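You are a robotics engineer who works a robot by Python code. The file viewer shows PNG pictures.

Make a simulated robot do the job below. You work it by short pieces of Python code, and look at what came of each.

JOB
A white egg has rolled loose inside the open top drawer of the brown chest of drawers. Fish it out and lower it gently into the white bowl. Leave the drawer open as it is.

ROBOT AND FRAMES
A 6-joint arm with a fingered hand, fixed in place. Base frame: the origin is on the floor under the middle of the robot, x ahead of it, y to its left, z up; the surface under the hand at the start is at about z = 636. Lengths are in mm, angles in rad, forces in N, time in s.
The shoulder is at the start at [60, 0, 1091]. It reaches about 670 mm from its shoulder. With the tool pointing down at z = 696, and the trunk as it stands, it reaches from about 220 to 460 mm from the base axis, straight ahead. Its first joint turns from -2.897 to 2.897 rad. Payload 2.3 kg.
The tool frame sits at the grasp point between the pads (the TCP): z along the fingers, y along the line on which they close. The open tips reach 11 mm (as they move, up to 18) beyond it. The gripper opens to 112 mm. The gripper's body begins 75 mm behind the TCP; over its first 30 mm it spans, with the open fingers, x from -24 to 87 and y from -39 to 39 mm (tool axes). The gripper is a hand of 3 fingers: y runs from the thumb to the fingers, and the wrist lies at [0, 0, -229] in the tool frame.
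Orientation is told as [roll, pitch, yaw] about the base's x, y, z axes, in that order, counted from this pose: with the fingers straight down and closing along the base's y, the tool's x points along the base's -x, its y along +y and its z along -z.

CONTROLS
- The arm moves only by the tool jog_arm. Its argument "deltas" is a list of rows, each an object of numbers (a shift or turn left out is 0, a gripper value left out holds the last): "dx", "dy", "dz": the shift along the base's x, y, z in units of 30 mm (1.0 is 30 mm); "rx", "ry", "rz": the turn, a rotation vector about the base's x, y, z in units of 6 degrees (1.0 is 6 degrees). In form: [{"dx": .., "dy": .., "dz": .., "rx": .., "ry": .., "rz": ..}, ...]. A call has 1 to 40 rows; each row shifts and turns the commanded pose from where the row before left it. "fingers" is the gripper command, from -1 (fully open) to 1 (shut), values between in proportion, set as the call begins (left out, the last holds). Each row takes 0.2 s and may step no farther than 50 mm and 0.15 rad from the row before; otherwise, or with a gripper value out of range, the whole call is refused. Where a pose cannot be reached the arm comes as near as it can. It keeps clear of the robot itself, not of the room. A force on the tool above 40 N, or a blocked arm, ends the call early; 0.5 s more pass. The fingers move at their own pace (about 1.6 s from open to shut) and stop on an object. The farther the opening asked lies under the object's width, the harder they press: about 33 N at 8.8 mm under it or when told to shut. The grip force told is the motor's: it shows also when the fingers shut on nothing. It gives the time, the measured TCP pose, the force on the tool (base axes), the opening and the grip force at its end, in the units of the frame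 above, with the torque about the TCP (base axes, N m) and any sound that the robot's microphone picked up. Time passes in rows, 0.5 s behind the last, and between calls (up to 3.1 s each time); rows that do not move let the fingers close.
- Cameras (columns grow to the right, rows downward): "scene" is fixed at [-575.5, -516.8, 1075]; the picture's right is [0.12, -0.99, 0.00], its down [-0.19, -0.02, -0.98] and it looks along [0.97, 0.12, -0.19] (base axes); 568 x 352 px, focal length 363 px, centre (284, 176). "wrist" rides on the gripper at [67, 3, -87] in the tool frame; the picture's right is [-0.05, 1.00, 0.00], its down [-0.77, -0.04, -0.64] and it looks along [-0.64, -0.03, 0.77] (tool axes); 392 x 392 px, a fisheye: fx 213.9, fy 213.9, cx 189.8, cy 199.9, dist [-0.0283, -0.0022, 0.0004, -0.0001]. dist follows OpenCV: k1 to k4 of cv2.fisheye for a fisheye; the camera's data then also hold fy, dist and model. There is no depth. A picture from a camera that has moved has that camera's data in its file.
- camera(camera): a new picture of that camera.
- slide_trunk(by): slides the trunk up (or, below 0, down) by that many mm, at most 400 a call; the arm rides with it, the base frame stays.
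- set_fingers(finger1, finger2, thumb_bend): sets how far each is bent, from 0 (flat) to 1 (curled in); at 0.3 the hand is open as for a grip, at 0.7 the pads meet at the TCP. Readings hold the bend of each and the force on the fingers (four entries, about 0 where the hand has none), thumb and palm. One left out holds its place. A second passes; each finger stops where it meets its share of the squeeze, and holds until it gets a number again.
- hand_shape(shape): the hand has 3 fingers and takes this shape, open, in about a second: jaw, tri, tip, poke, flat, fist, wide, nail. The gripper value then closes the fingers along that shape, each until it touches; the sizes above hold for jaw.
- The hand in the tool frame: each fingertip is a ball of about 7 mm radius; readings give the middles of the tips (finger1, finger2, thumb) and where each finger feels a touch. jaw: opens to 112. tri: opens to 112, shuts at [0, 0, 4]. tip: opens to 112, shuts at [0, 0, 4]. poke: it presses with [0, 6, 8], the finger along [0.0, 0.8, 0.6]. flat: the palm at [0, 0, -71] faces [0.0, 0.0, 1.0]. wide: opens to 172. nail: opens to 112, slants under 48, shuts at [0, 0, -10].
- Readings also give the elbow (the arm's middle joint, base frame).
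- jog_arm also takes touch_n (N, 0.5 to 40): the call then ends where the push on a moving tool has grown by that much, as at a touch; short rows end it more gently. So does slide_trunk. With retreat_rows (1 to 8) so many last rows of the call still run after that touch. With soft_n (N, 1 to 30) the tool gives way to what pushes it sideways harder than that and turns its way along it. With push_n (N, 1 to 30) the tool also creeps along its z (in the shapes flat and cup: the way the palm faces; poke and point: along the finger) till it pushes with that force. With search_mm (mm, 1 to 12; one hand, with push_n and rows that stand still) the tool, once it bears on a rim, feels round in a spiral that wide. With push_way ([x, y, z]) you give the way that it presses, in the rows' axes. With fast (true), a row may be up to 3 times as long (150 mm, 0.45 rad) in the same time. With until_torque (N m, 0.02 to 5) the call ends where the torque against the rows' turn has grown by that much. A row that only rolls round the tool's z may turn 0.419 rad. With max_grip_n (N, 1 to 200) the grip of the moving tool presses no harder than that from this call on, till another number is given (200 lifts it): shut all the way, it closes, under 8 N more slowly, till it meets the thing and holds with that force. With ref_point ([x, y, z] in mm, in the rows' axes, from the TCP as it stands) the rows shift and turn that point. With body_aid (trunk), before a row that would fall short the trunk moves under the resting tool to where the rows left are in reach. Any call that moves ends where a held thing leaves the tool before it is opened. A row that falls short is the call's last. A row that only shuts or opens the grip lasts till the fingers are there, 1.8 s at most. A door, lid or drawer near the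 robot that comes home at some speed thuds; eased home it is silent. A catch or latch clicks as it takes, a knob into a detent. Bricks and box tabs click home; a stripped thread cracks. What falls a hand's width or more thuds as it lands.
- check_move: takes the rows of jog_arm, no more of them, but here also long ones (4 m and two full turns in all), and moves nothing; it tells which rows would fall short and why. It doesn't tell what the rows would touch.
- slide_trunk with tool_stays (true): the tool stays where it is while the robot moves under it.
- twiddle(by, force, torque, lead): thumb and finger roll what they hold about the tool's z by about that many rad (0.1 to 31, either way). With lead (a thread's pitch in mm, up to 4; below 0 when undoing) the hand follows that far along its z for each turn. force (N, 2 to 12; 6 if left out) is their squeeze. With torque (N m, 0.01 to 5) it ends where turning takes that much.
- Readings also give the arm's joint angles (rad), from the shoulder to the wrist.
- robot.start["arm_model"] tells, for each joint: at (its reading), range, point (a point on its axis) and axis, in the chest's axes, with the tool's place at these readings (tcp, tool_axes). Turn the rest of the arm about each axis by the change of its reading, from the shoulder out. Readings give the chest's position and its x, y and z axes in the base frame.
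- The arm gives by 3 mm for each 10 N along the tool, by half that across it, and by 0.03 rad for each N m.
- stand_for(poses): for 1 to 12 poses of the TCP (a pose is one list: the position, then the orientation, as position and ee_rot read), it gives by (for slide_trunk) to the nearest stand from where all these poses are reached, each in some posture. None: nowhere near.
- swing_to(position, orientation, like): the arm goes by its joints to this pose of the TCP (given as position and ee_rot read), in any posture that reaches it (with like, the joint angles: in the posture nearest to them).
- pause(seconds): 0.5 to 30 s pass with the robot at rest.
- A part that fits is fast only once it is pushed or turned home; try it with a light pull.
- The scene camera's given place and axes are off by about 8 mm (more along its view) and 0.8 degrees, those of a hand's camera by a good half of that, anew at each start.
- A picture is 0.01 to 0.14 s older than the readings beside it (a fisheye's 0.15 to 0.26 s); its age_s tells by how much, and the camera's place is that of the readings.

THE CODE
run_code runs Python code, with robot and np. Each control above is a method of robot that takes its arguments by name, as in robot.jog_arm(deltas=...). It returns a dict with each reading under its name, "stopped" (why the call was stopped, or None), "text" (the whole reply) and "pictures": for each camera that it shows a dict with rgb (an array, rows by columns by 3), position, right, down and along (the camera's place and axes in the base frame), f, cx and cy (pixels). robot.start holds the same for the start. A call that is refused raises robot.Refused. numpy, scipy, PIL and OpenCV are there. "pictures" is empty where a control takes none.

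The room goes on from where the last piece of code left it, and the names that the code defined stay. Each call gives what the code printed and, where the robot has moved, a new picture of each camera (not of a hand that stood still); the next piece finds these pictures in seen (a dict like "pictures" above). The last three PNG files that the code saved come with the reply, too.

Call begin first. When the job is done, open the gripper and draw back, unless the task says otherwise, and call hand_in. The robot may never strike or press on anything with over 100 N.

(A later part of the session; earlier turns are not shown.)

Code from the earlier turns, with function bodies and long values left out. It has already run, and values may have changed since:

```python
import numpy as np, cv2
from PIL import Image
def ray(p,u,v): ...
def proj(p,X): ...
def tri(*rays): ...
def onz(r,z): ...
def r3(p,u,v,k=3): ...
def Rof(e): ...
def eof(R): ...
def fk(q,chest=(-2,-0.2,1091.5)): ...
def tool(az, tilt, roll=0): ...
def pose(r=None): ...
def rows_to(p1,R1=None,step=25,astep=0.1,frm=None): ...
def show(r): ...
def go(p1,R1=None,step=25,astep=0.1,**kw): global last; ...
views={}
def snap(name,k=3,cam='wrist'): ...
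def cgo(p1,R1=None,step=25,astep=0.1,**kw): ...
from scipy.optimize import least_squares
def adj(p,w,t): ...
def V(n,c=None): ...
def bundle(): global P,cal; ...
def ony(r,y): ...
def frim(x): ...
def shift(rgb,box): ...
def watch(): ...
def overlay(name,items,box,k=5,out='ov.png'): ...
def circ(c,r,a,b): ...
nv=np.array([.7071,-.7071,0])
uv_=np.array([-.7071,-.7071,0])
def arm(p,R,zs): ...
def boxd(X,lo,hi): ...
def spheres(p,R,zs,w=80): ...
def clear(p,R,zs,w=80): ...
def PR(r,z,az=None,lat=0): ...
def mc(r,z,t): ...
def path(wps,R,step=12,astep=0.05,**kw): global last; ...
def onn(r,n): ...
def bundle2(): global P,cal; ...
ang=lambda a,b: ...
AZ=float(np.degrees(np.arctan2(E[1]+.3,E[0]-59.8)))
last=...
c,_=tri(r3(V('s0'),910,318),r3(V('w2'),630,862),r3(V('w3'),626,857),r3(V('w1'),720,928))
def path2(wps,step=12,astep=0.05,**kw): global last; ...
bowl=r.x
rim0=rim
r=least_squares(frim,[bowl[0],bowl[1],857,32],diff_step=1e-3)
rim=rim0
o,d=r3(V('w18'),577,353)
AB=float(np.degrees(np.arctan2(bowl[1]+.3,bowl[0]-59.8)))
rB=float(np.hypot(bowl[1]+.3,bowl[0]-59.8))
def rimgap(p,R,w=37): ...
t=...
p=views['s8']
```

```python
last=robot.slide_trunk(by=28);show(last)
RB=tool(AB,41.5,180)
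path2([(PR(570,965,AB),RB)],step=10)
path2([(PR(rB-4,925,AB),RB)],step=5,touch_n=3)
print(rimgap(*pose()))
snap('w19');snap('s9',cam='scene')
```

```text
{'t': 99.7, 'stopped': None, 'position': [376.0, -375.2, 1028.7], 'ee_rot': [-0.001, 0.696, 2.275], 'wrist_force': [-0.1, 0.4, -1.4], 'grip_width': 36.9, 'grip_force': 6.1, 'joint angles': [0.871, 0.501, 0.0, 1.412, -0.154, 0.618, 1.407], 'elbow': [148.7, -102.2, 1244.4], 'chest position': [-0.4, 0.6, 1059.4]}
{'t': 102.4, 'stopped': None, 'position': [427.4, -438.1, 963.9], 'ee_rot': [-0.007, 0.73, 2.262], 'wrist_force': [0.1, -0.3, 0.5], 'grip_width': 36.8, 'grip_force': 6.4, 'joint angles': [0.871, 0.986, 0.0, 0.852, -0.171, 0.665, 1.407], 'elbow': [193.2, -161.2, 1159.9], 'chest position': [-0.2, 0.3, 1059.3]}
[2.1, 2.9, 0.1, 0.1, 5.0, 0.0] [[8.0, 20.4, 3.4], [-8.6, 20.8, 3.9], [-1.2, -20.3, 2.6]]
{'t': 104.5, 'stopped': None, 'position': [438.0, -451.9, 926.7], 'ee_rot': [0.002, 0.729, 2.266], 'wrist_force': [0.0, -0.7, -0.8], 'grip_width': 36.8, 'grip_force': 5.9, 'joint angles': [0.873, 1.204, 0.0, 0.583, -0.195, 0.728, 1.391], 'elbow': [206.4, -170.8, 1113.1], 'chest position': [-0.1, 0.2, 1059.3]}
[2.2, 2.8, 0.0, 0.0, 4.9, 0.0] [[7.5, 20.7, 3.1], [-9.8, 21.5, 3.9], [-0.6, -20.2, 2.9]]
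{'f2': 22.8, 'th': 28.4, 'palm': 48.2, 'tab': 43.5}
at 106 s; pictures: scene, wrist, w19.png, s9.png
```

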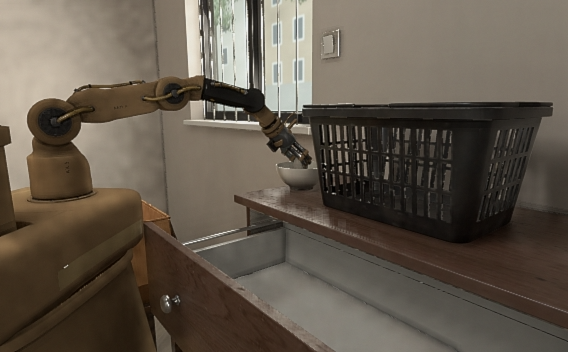

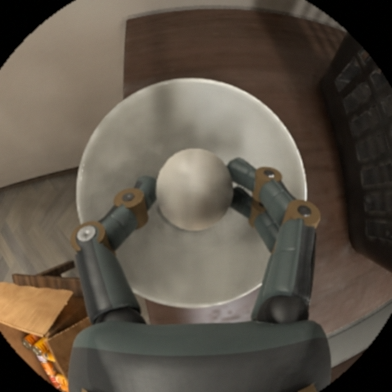

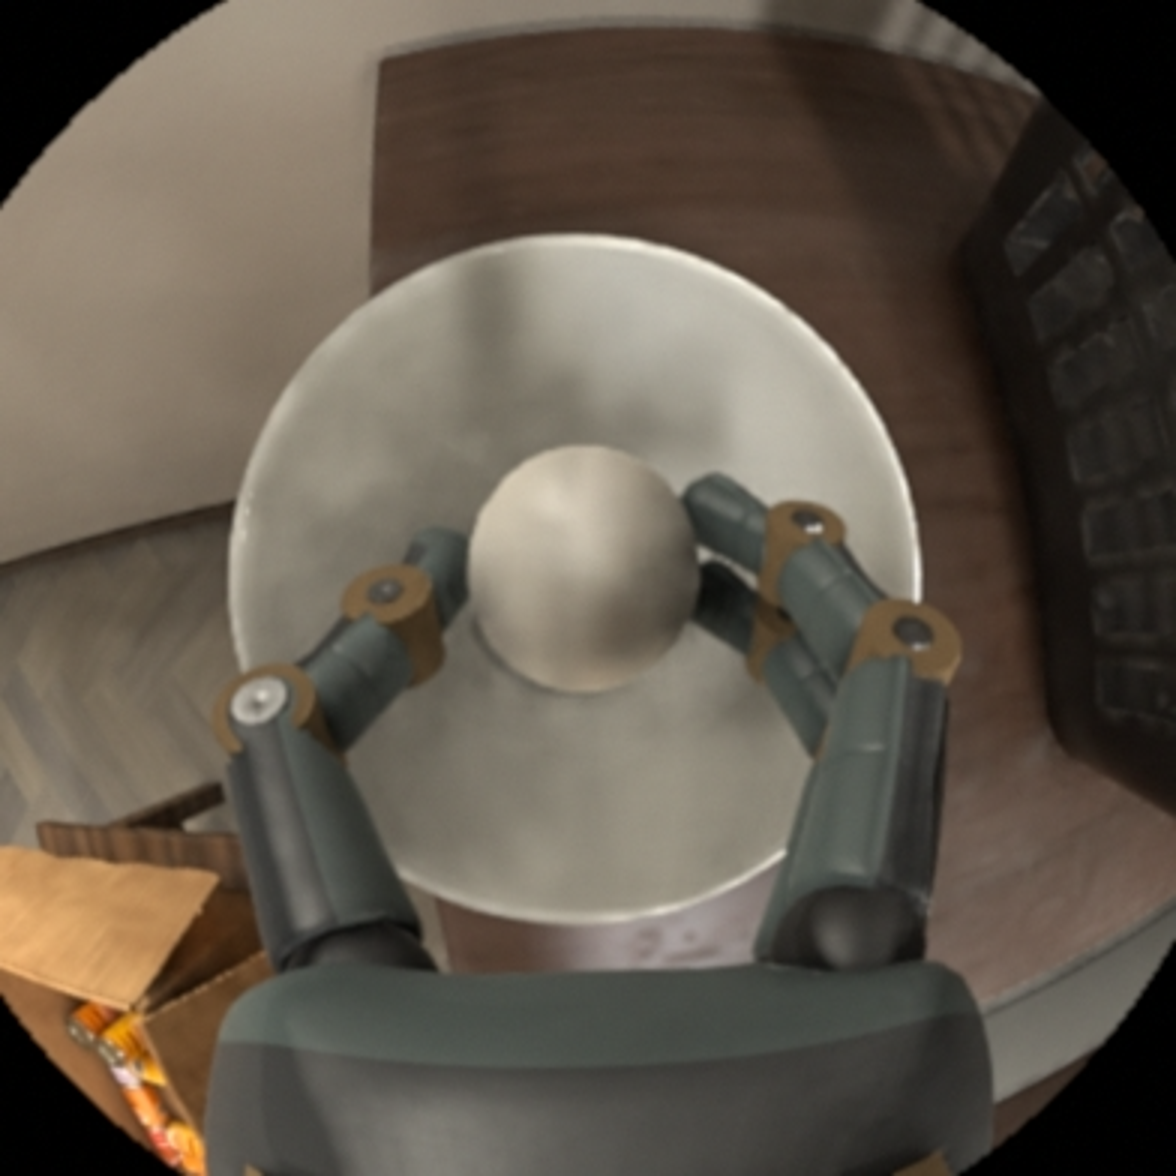

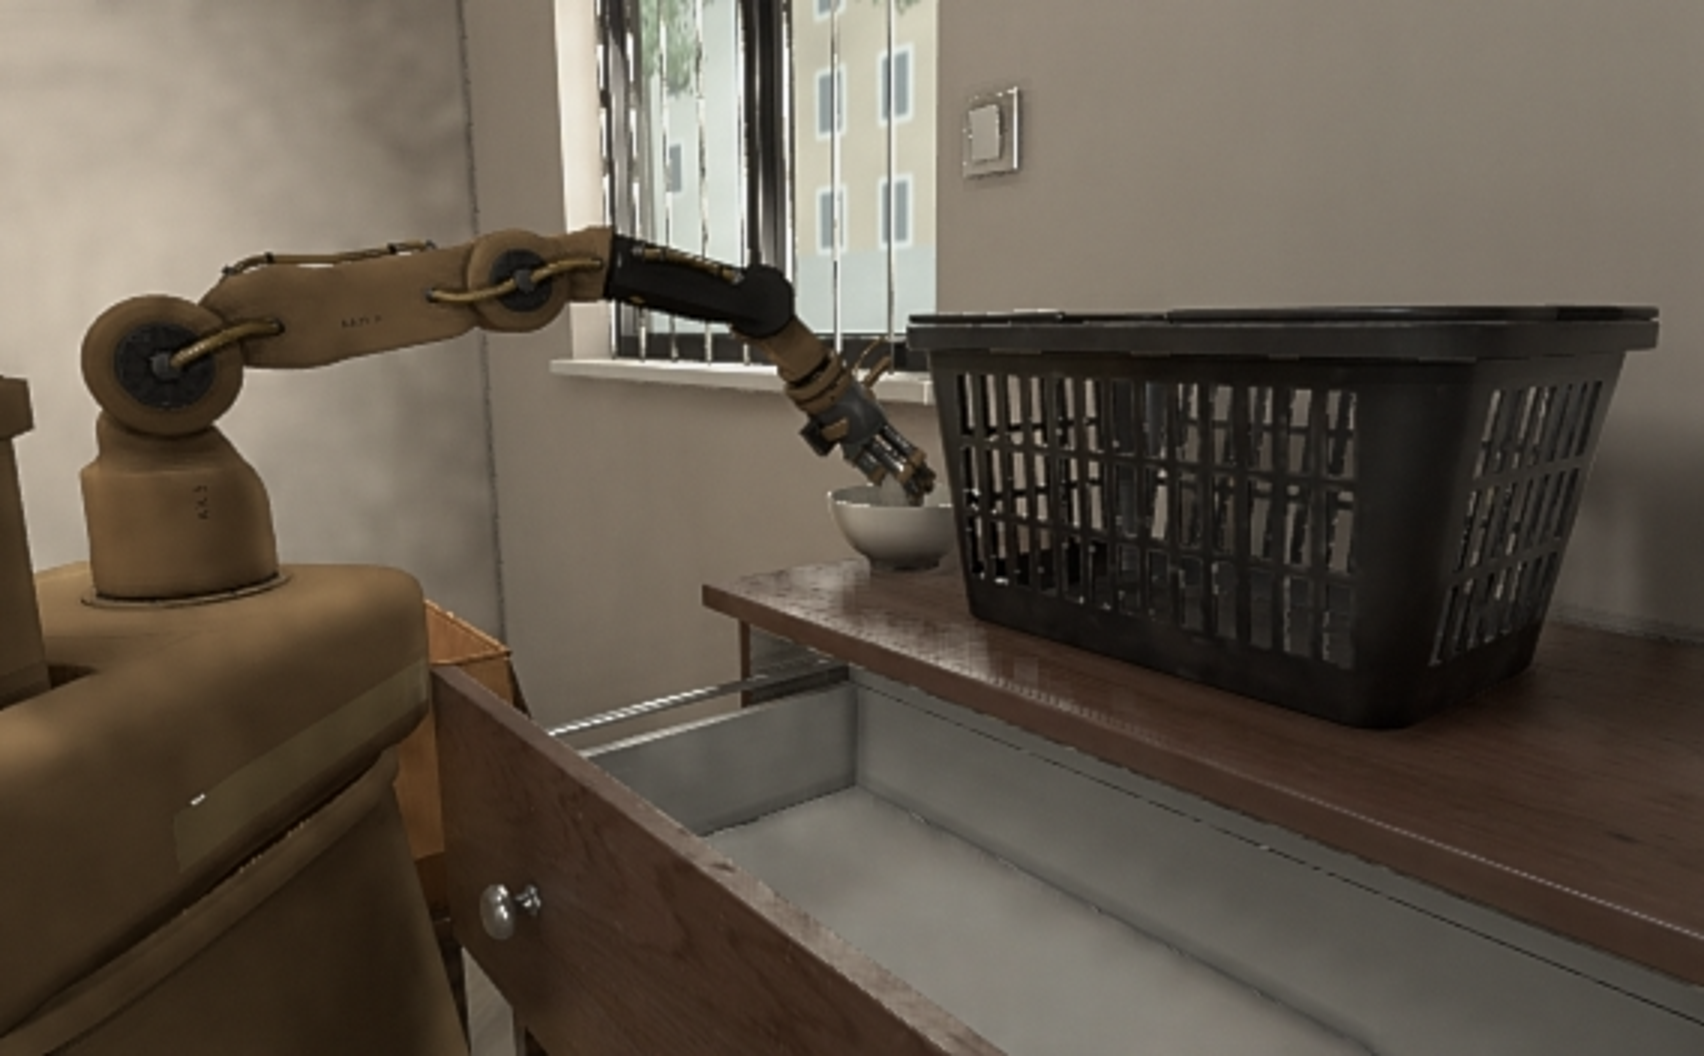

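```python
rim['w19']=[(229,580),(250,460),(310,355),(430,265),(575,234),(720,265),(840,360),(900,460),(921,570),(770,868),(690,905),(590,923),(490,912),(410,880)]
r=least_squares(frim,bowl,diff_step=1e-3);bowl=r.x;print(bowl,np.abs(r.fun).mean())
AB=float(np.degrees(np.arctan2(bowl[1]+.3,bowl[0]-59.8)));rB=float(np.hypot(bowl[1]+.3,bowl[0]-59.8));print(AB,rB)
RB=tool(AB,41.5,180)
print(rimgap(PR(rB-2,884.5,AB),RB))
path2([(PR(rB-2,893,AB),RB)],step=2.5,touch_n=2)
last=robot.pause(seconds=1.5);print(last['position'],last['mean force'],last['finger forces'],rimgap(*pose()))
snap('w20')
def zoom(name='z'):
    p=robot.camera(camera='scene')['pictures']['scene'];Image.fromarray(p['rgb'][110:200,240:330]).point(lambda v:int(255*(v/255)**0.65)).resize((900,900),Image.BICUBIC).save(name+'.png')
zoom()
```

```text
[ 440.34507177 -454.15369557  915.79758969   75.59451061] 0.6896468525486408
-50.02100115359005 592.2817983299399
{'f2': 6.4, 'th': 11.8, 'palm': 6.0, 'tab': 4.6}
{'t': 108.8, 'stopped': None, 'position': [440.1, -452.4, 893.5], 'ee_rot': [0.007, 0.717, 2.279], 'wrist_force': [-0.5, -0.4, -0.3], 'grip_width': 35.9, 'grip_force': 5.8, 'joint angles': [0.871, 1.311, 0.0, 0.511, -0.182, 0.698, 1.386], 'elbow': [206.9, -174.5, 1089.4], 'chest position': [-0.1, 0.2, 1059.3]}
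[1.9, 3.4, 0.1, 0.1, 5.1, 0.0] [[8.6, 19.7, 3.8], [-9.7, 20.0, 4.0], [-0.6, -19.7, 3.2]]
[439.8, -452.6, 893.3] [0.12, -0.12, -0.78] [1.9, 3.3, 0.1, 0.1, 5.1, 0.0] {'f2': 10.9, 'th': 11.1, 'palm': 15.1, 'tab': 11.5}
at 111 s; pictures: scene, wrist, w20.png, z.png
```

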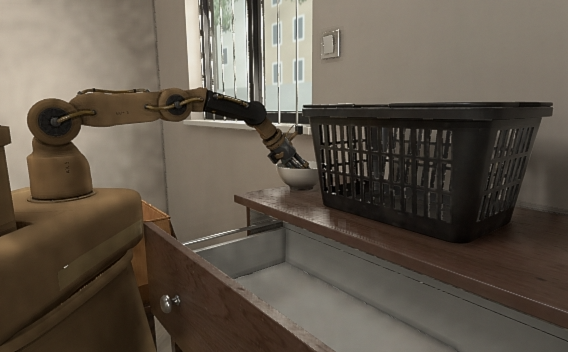

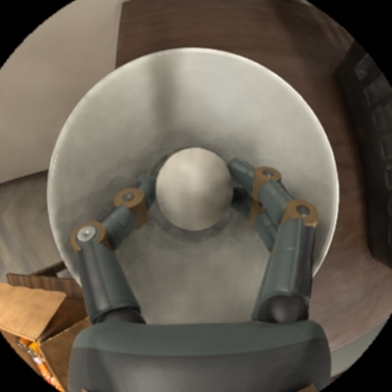

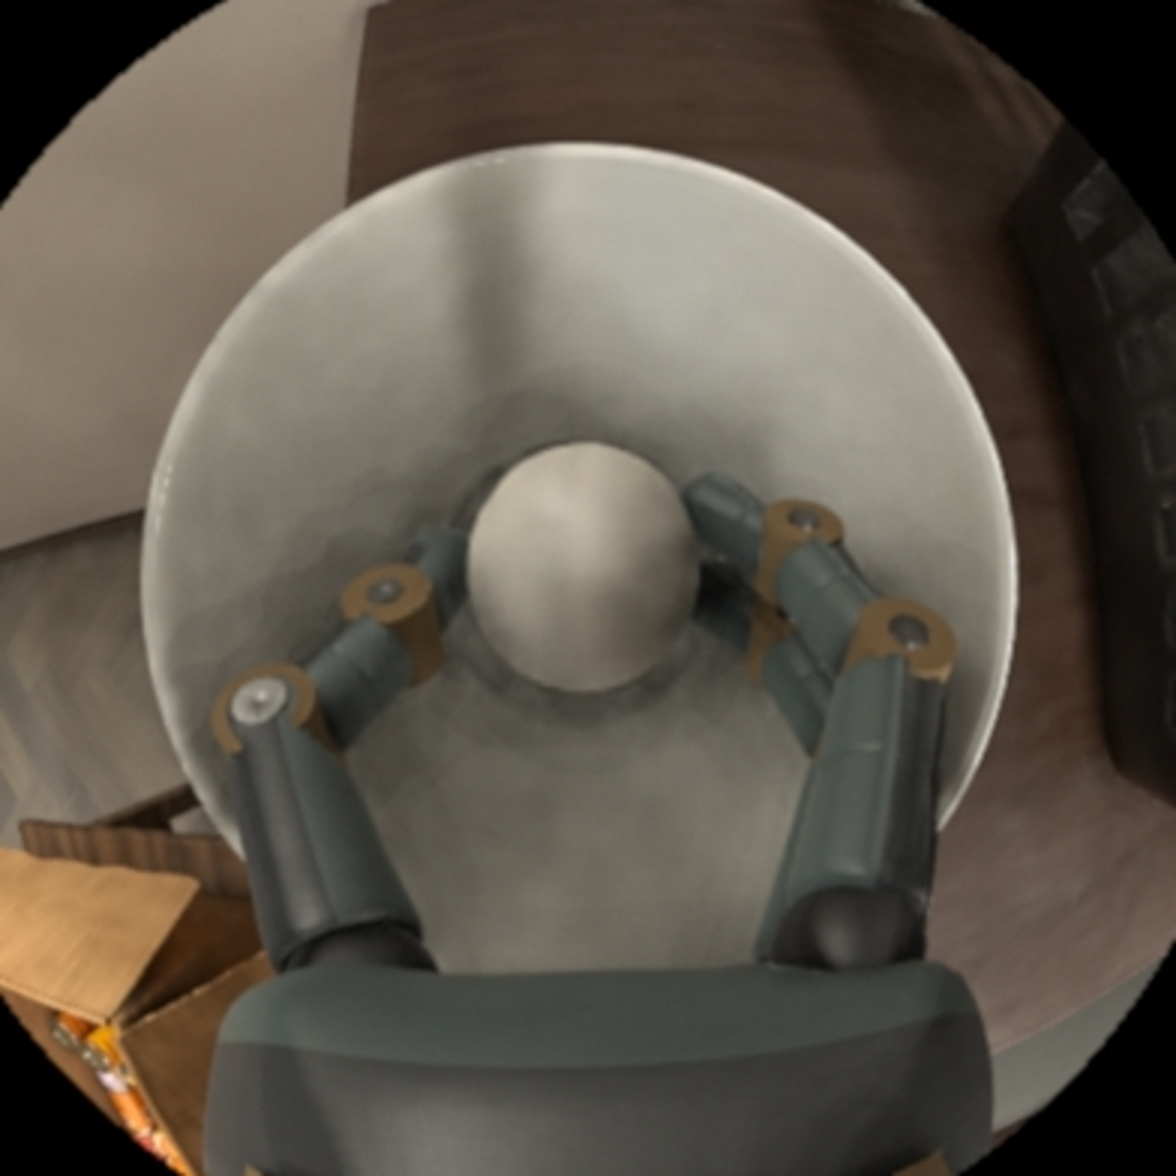

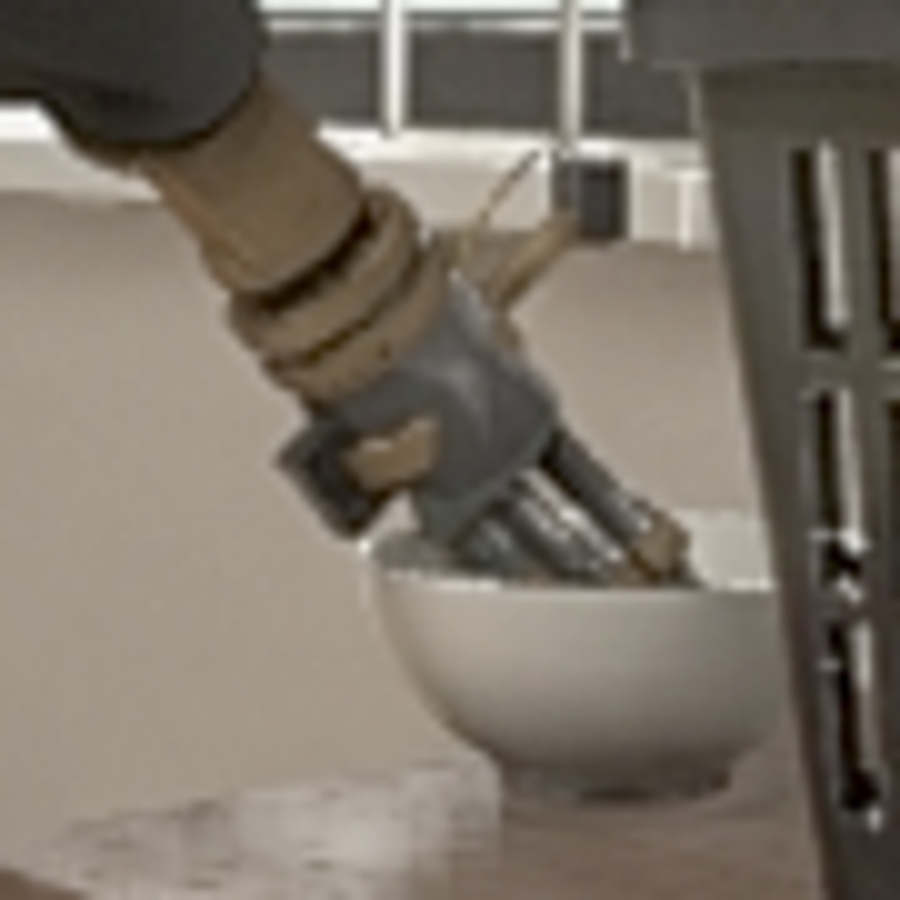

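```python
for i in range(11):
    last=robot.jog_arm(deltas=[{'dz':-0.02},{'dz':-0.02}]+[{}]*6,touch_n=3)
    f=last.get('mean force',last['wrist_force'])
    print(last['position'],last['stopped'],f,last['moment'],last['grip_width'],last['finger forces'],last.get('touch'))
    if last['stopped'] or f[2]>-0.15 or np.hypot(f[0],f[1])>1.0: break
snap('w21');zoom()
```

```text
[439.7, -453.0, 890.8] None [-0.01, 0.13, -0.77] [0.0, 0.0, -0.01] 35.9 [2.0, 3.4, 0.0, 0.0, 5.2, 0.1] [[8.3, 19.7, 4.5], [-8.9, 21.1, 3.8], [-1.5, -19.5, 2.2]]
[438.9, -453.0, 889.9] None [-0.05, 0.11, -0.58] [0.02, 0.02, 0.0] 35.9 [1.9, 3.4, 0.0, 0.1, 5.2, 0.0] [[8.1, 20.3, 3.9], [-8.7, 20.3, 4.3], [-1.2, -18.9, 2.2]]
[438.8, -453.5, 888.5] None [0.32, 0.1, -0.45] [0.04, 0.0, 0.04] 36.3 [2.2, 3.0, 0.1, 0.0, 5.2, 0.0] [[7.9, 19.2, 3.0], [-9.0, 20.1, 3.4], [-0.7, -21.4, 3.5]]
[439.4, -454.4, 887.6] None [0.0, 0.05, -0.2] [-0.02, 0.02, -0.03] 35.3 [1.6, 3.5, 0.0, 0.0, 5.1, 0.1] [[8.3, 19.7, 3.1], [-9.3, 19.4, 4.0], [-0.7, -20.9, 3.9]]
[438.3, -454.0, 886.2] None [0.07, -0.38, -0.11] [-0.05, -0.03, 0.0] 35.3 [1.7, 3.5, 0.0, 0.0, 5.2, 0.0] [[8.1, 20.1, 2.8], [-8.9, 19.7, 3.8], [-0.5, -20.9, 4.1]]
at 120 s; pictures: scene, wrist, w21.png, z.png
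```

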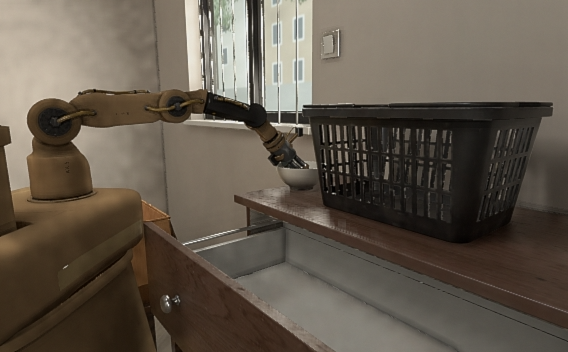

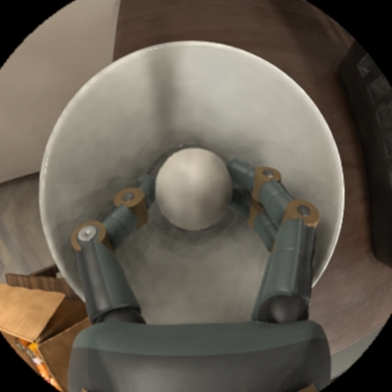

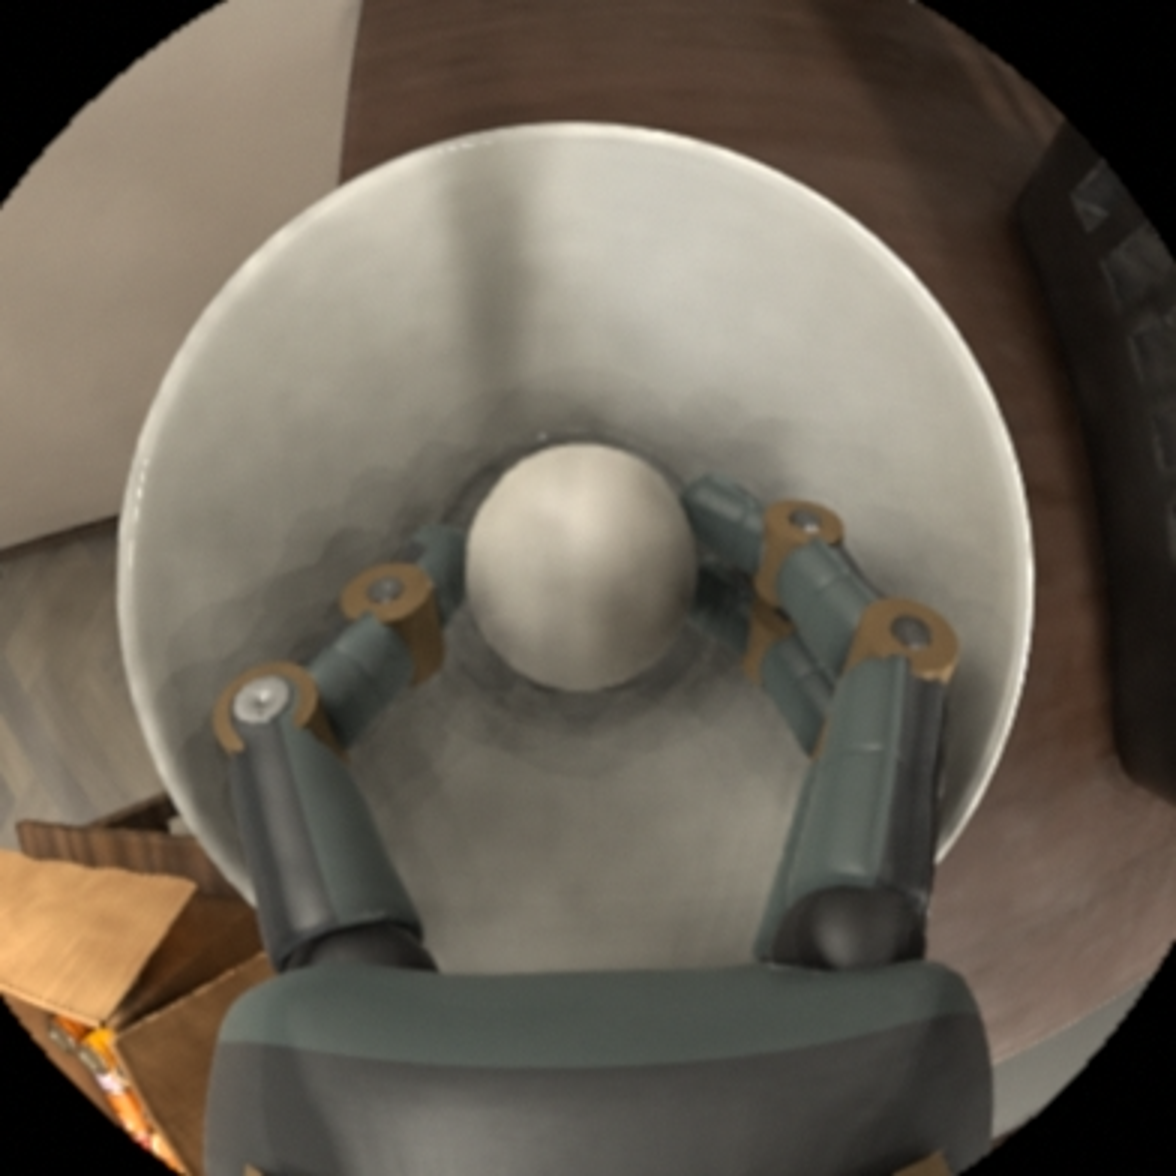

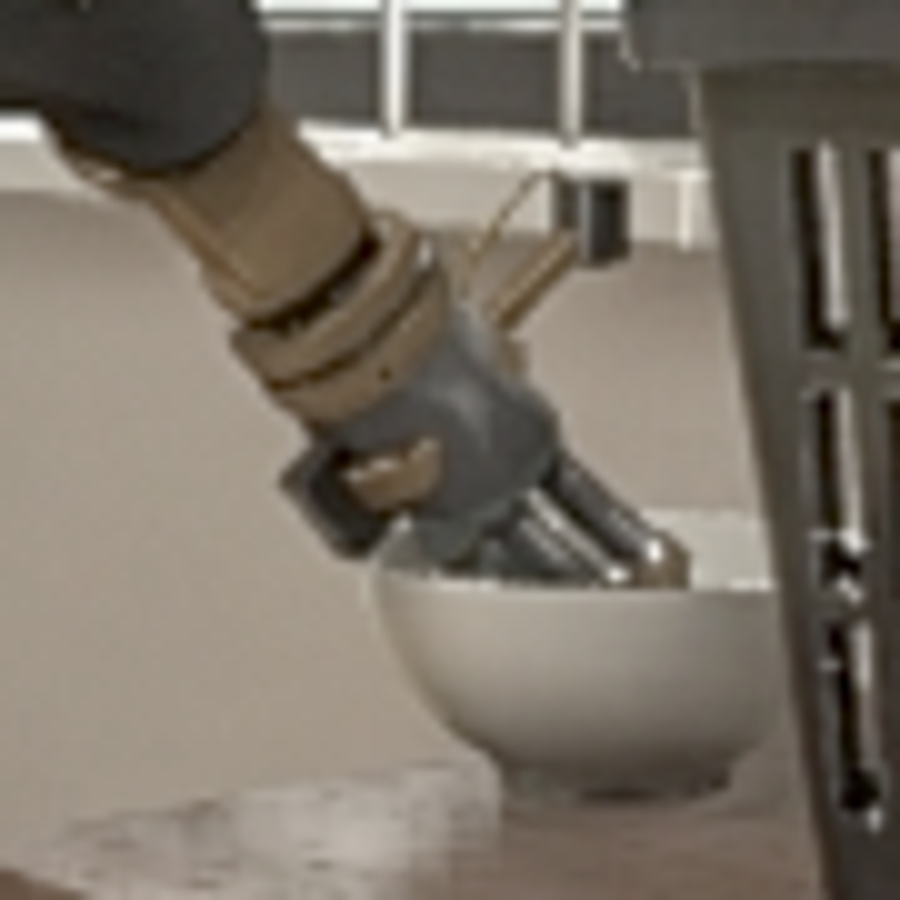

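```python
for i in range(7):
    last=robot.pause(seconds=4)
    f=last['mean force']
    print(last['position'],f,last['moment'],last['grip_width'],last['finger forces'],rimgap(*pose()))
    if f[2]>-0.1 or np.hypot(f[0],f[1])>0.8: break
    last=robot.jog_arm(deltas=[{'dz':-0.017},{'dz':-0.017}],touch_n=3)
    if last['stopped']: print(last['text']);break
snap('w22');zoom()
```

```text
[438.3, -454.0, 886.2] [-0.04, -0.06, -0.13] [0.03, -0.03, -0.01] 35.3 [1.6, 3.5, 0.1, 0.0, 5.1, 0.1] {'f2': 7.2, 'th': 13.4, 'palm': 8.0, 'tab': 5.8}
[440.2, -453.1, 885.5] [0.2, -0.09, 1.49] [-0.04, -0.04, -0.02] 36.4 [2.2, 3.4, 0.0, 0.0, 5.9, 0.0] {'f2': 8.4, 'th': 12.0, 'palm': 7.3, 'tab': 4.9}
at 129 s; pictures: scene, wrist, w22.png, z.png
```

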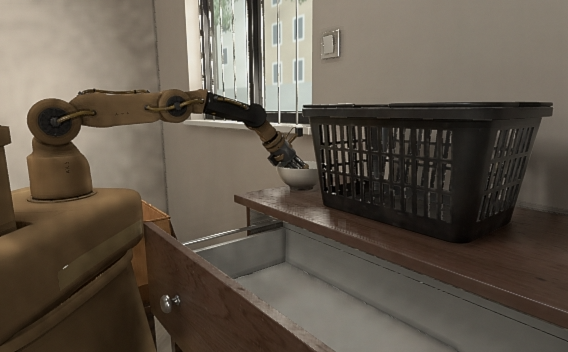

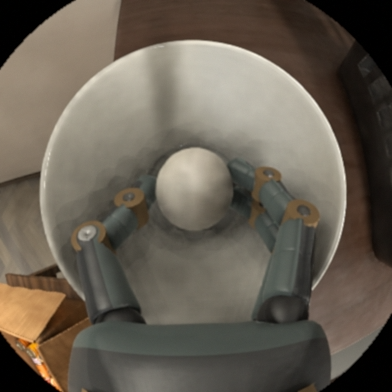

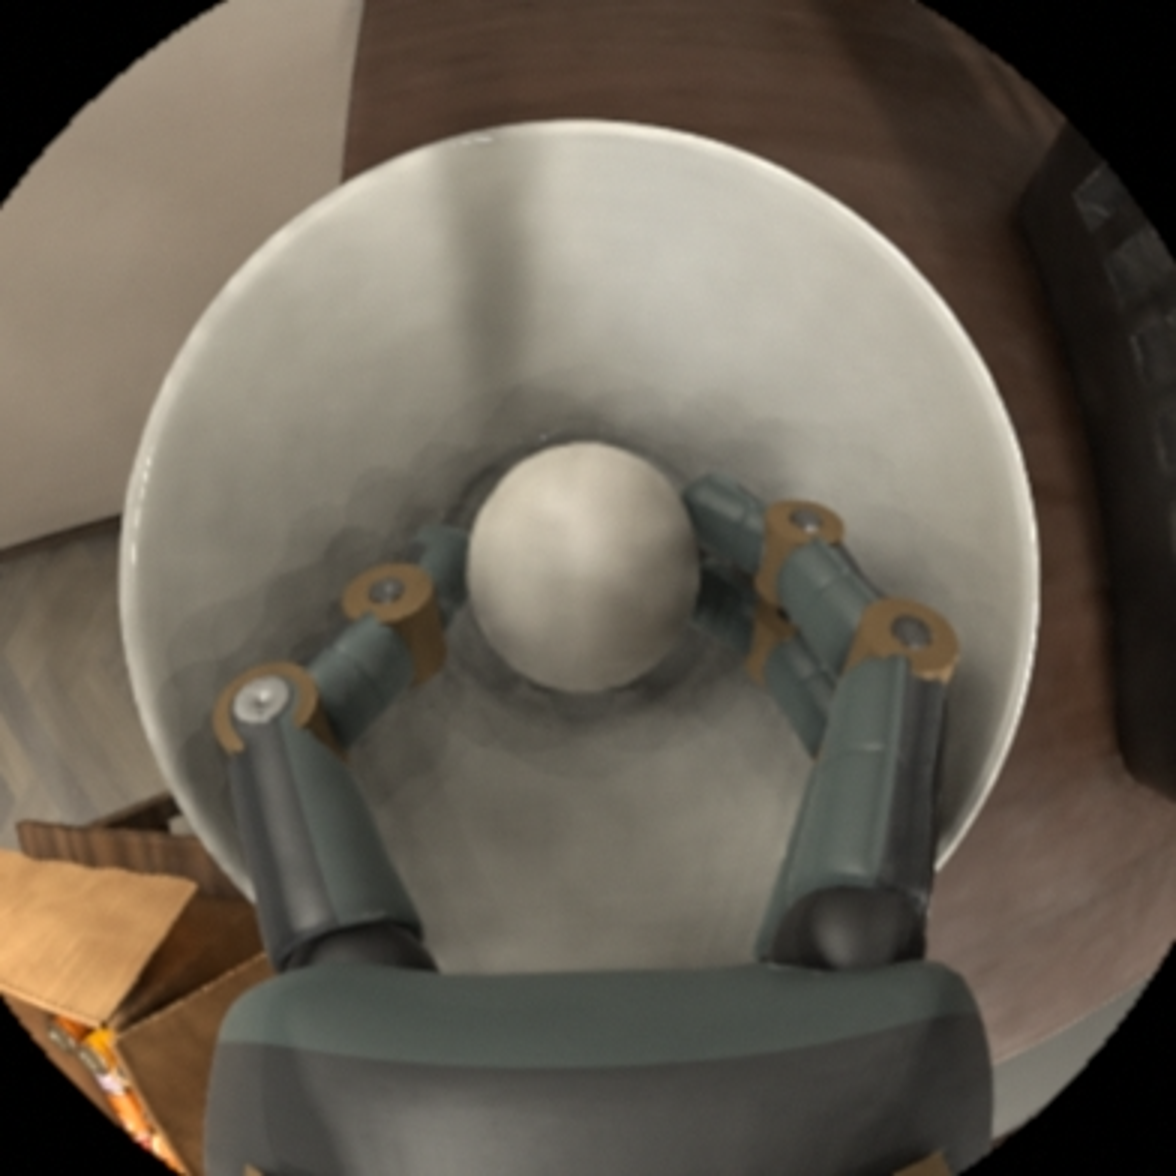

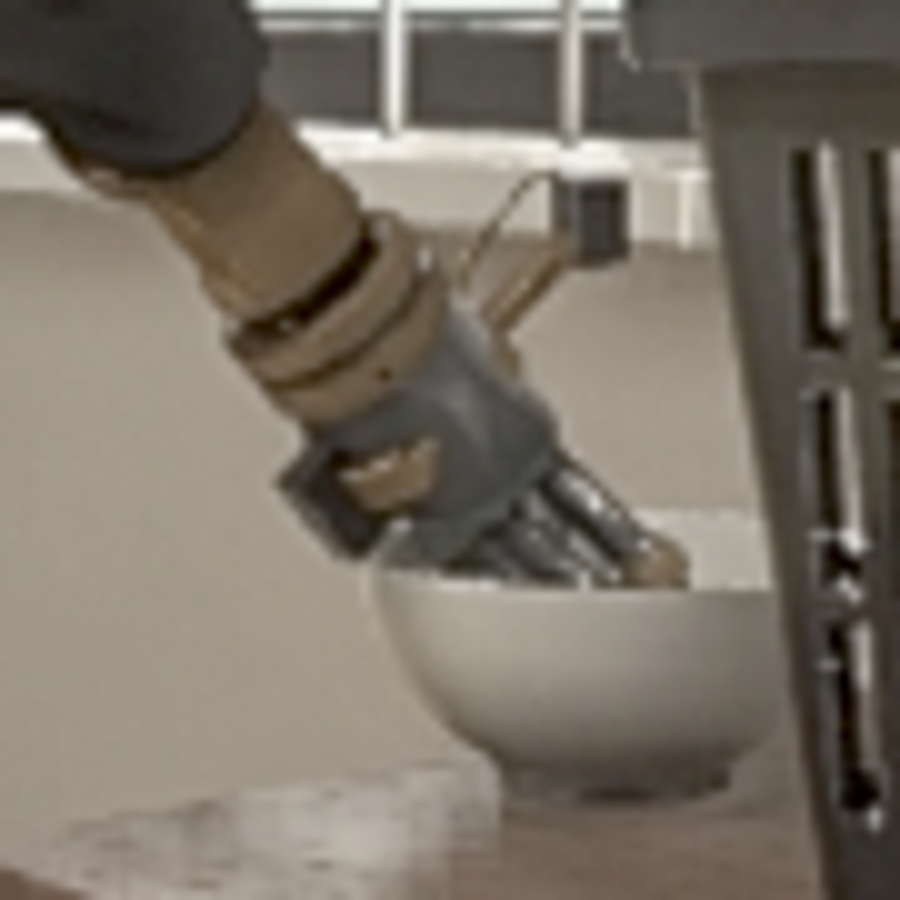

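```python
for fv in (0.25,0.15,0.03):
    last=robot.jog_arm(deltas=[{}]*6,fingers=fv)
    print(fv,last['position'],last['stopped'],last.get('mean force'),last['grip_width'],last['finger forces'],[l for l in last['text'].split('\n') if 'sound' in l or 'heard' in l])
last=robot.pause(seconds=2);print(last['text'])
snap('w23');zoom()
```

```text
0.25 [440.1, -453.2, 885.4] None [0.2, 0.01, 0.26] 39.8 [0.0, 0.0, 0.1, 0.0, 0.1, 0.0] []
0.15 [440.1, -453.2, 885.4] None [-0.22, -0.02, -0.09] 45.8 [0.0, 0.0, 0.0, 0.1, 0.1, 0.0] []
0.03 [440.1, -453.2, 885.4] None [0.22, 0.22, -0.27] 54.0 [0.1, 0.0, 0.1, 0.0, 0.0, 0.0] []
t: 136.4
position: [440.1, -453.2, 885.4]
ee_rot: [0.005, 0.718, 2.277]
wrist_force: [-0.2, -1.0, 0.7]
mean force: [-0.05, -0.08, 0.14]
moment: [-0.02, 0.01, -0.01]
grip_width: 54.0
grip_force: 0.0
shape: jaw
bend: [0.51, 0.51, 0.51]
finger forces: [0.0, 0.0, 0.0, 0.0, 0.1, 0.0]
fingertips: [[9.3, 34.1, 5.1], [-9.8, 34.2, 4.9], [0.3, -34.7, 3.8]]
joint angles: [0.873, 1.321, 0.0, 0.524, -0.173, 0.672, 1.391]
elbow: [209.5, -172.2, 1085.4]
trunk travel left (down, up): [-414.0, 176.0]
chest position: [-0.2, 0.3, 1059.3]
chest axes: [[1.0, 0.0, 0.0004], [0.0, 1.0, 0.0001], [-0.0004, -0.0001, 1.0]]
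at 137 s; pictures: scene, wrist, w23.png, z.png
```

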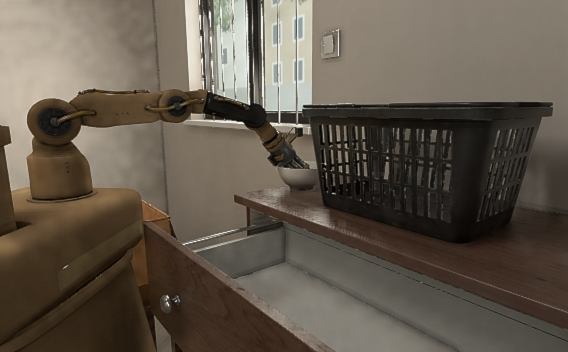

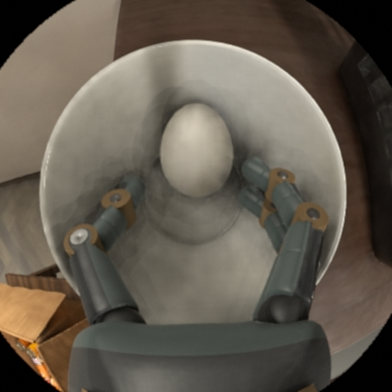

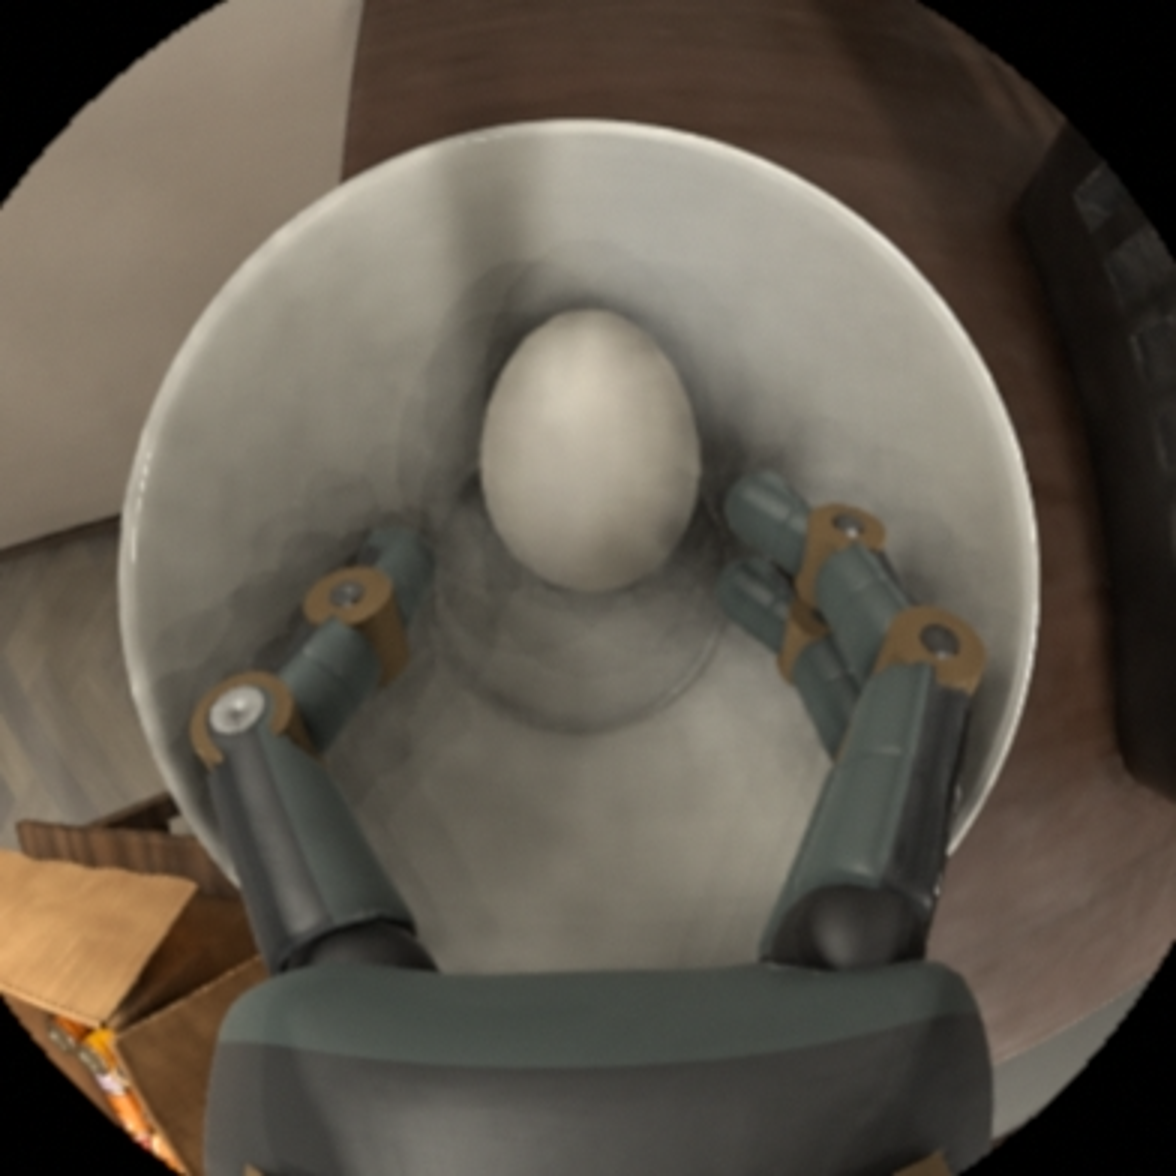

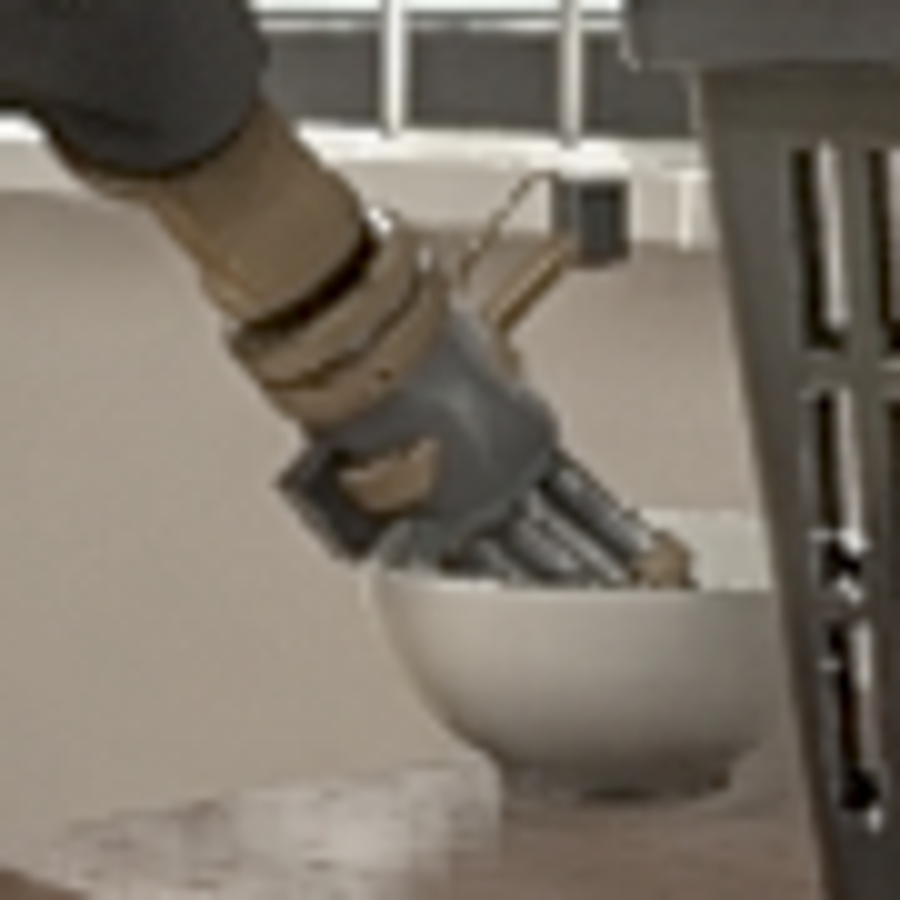

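```python
path2([(PR(rB-3,905,AB),RB),(PR(rB-8,935,AB),RB),(PR(565,970,AB),RB)],step=5,touch_n=3)
path2([(PR(470,1030,AB),tool(AB,40,180))],step=15)
last=robot.jog_arm(deltas=[{}]*6,fingers=-1)
last=robot.pause(seconds=3);print(last['text']);print(watch())
snap('w24');snap('s10',cam='scene')
```

```text
{'t': 141.2, 'stopped': None, 'position': [422.5, -434.1, 970.1], 'ee_rot': [-0.006, 0.723, 2.263], 'wrist_force': [0.1, 0.5, 0.0], 'grip_width': 54.0, 'grip_force': 0.0, 'joint angles': [0.874, 0.939, 0.0, 0.906, -0.168, 0.667, 1.4], 'elbow': [188.5, -157.4, 1170.8], 'chest position': [-0.3, 0.4, 1059.3]}
[0.1, 0.1, 0.1, 0.1, 0.1, 0.0] None
{'t': 143.3, 'stopped': None, 'position': [362.3, -359.7, 1031.2], 'ee_rot': [0.002, 0.702, 2.265], 'wrist_force': [-0.1, -0.2, 0.0], 'grip_width': 54.0, 'grip_force': 0.0, 'joint angles': [0.867, 0.396, 0.0, 1.566, -0.161, 0.555, 1.45], 'elbow': [134.7, -87.9, 1259.8], 'chest position': [-0.5, 0.8, 1059.3]}
[0.1, 0.0, 0.1, 0.1, 0.0, 0.0] None
t: 148.4
position: [361.0, -360.5, 1030.9]
ee_rot: [0.002, 0.699, 2.269]
wrist_force: [1.1, 0.2, -0.1]
mean force: [-0.01, 0.07, 0.04]
moment: [-0.01, -0.01, 0.04]
grip_width: 112.1
grip_force: 0.1
shape: jaw
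bend: [0.3, 0.3, 0.3]
finger forces: [0.0, 0.0, 0.0, 0.0, 0.0, 0.0]
fingertips: [[10.4, 63.7, 5.3], [-10.2, 61.9, 5.3], [-0.1, -63.2, 4.1]]
joint angles: [0.867, 0.394, 0.0, 1.567, -0.159, 0.557, 1.447]
elbow: [132.9, -88.3, 1260.1]
trunk travel left (down, up): [-414.0, 176.0]
chest position: [-0.5, 0.7, 1059.3]
chest axes: [[1.0, 0.0, 0.0007], [0.0, 1.0, -0.0003], [-0.0007, 0.0003, 1.0]]
{'knob': array([-0.02, -0.03], dtype=float32), 'egg': None, 'basket': array([ 0., -0.], dtype=float32), 'bowl': array([ 0.29, -0.02], dtype=float32)}
at 149 s; pictures: scene, wrist, w24.png, s10.png
```

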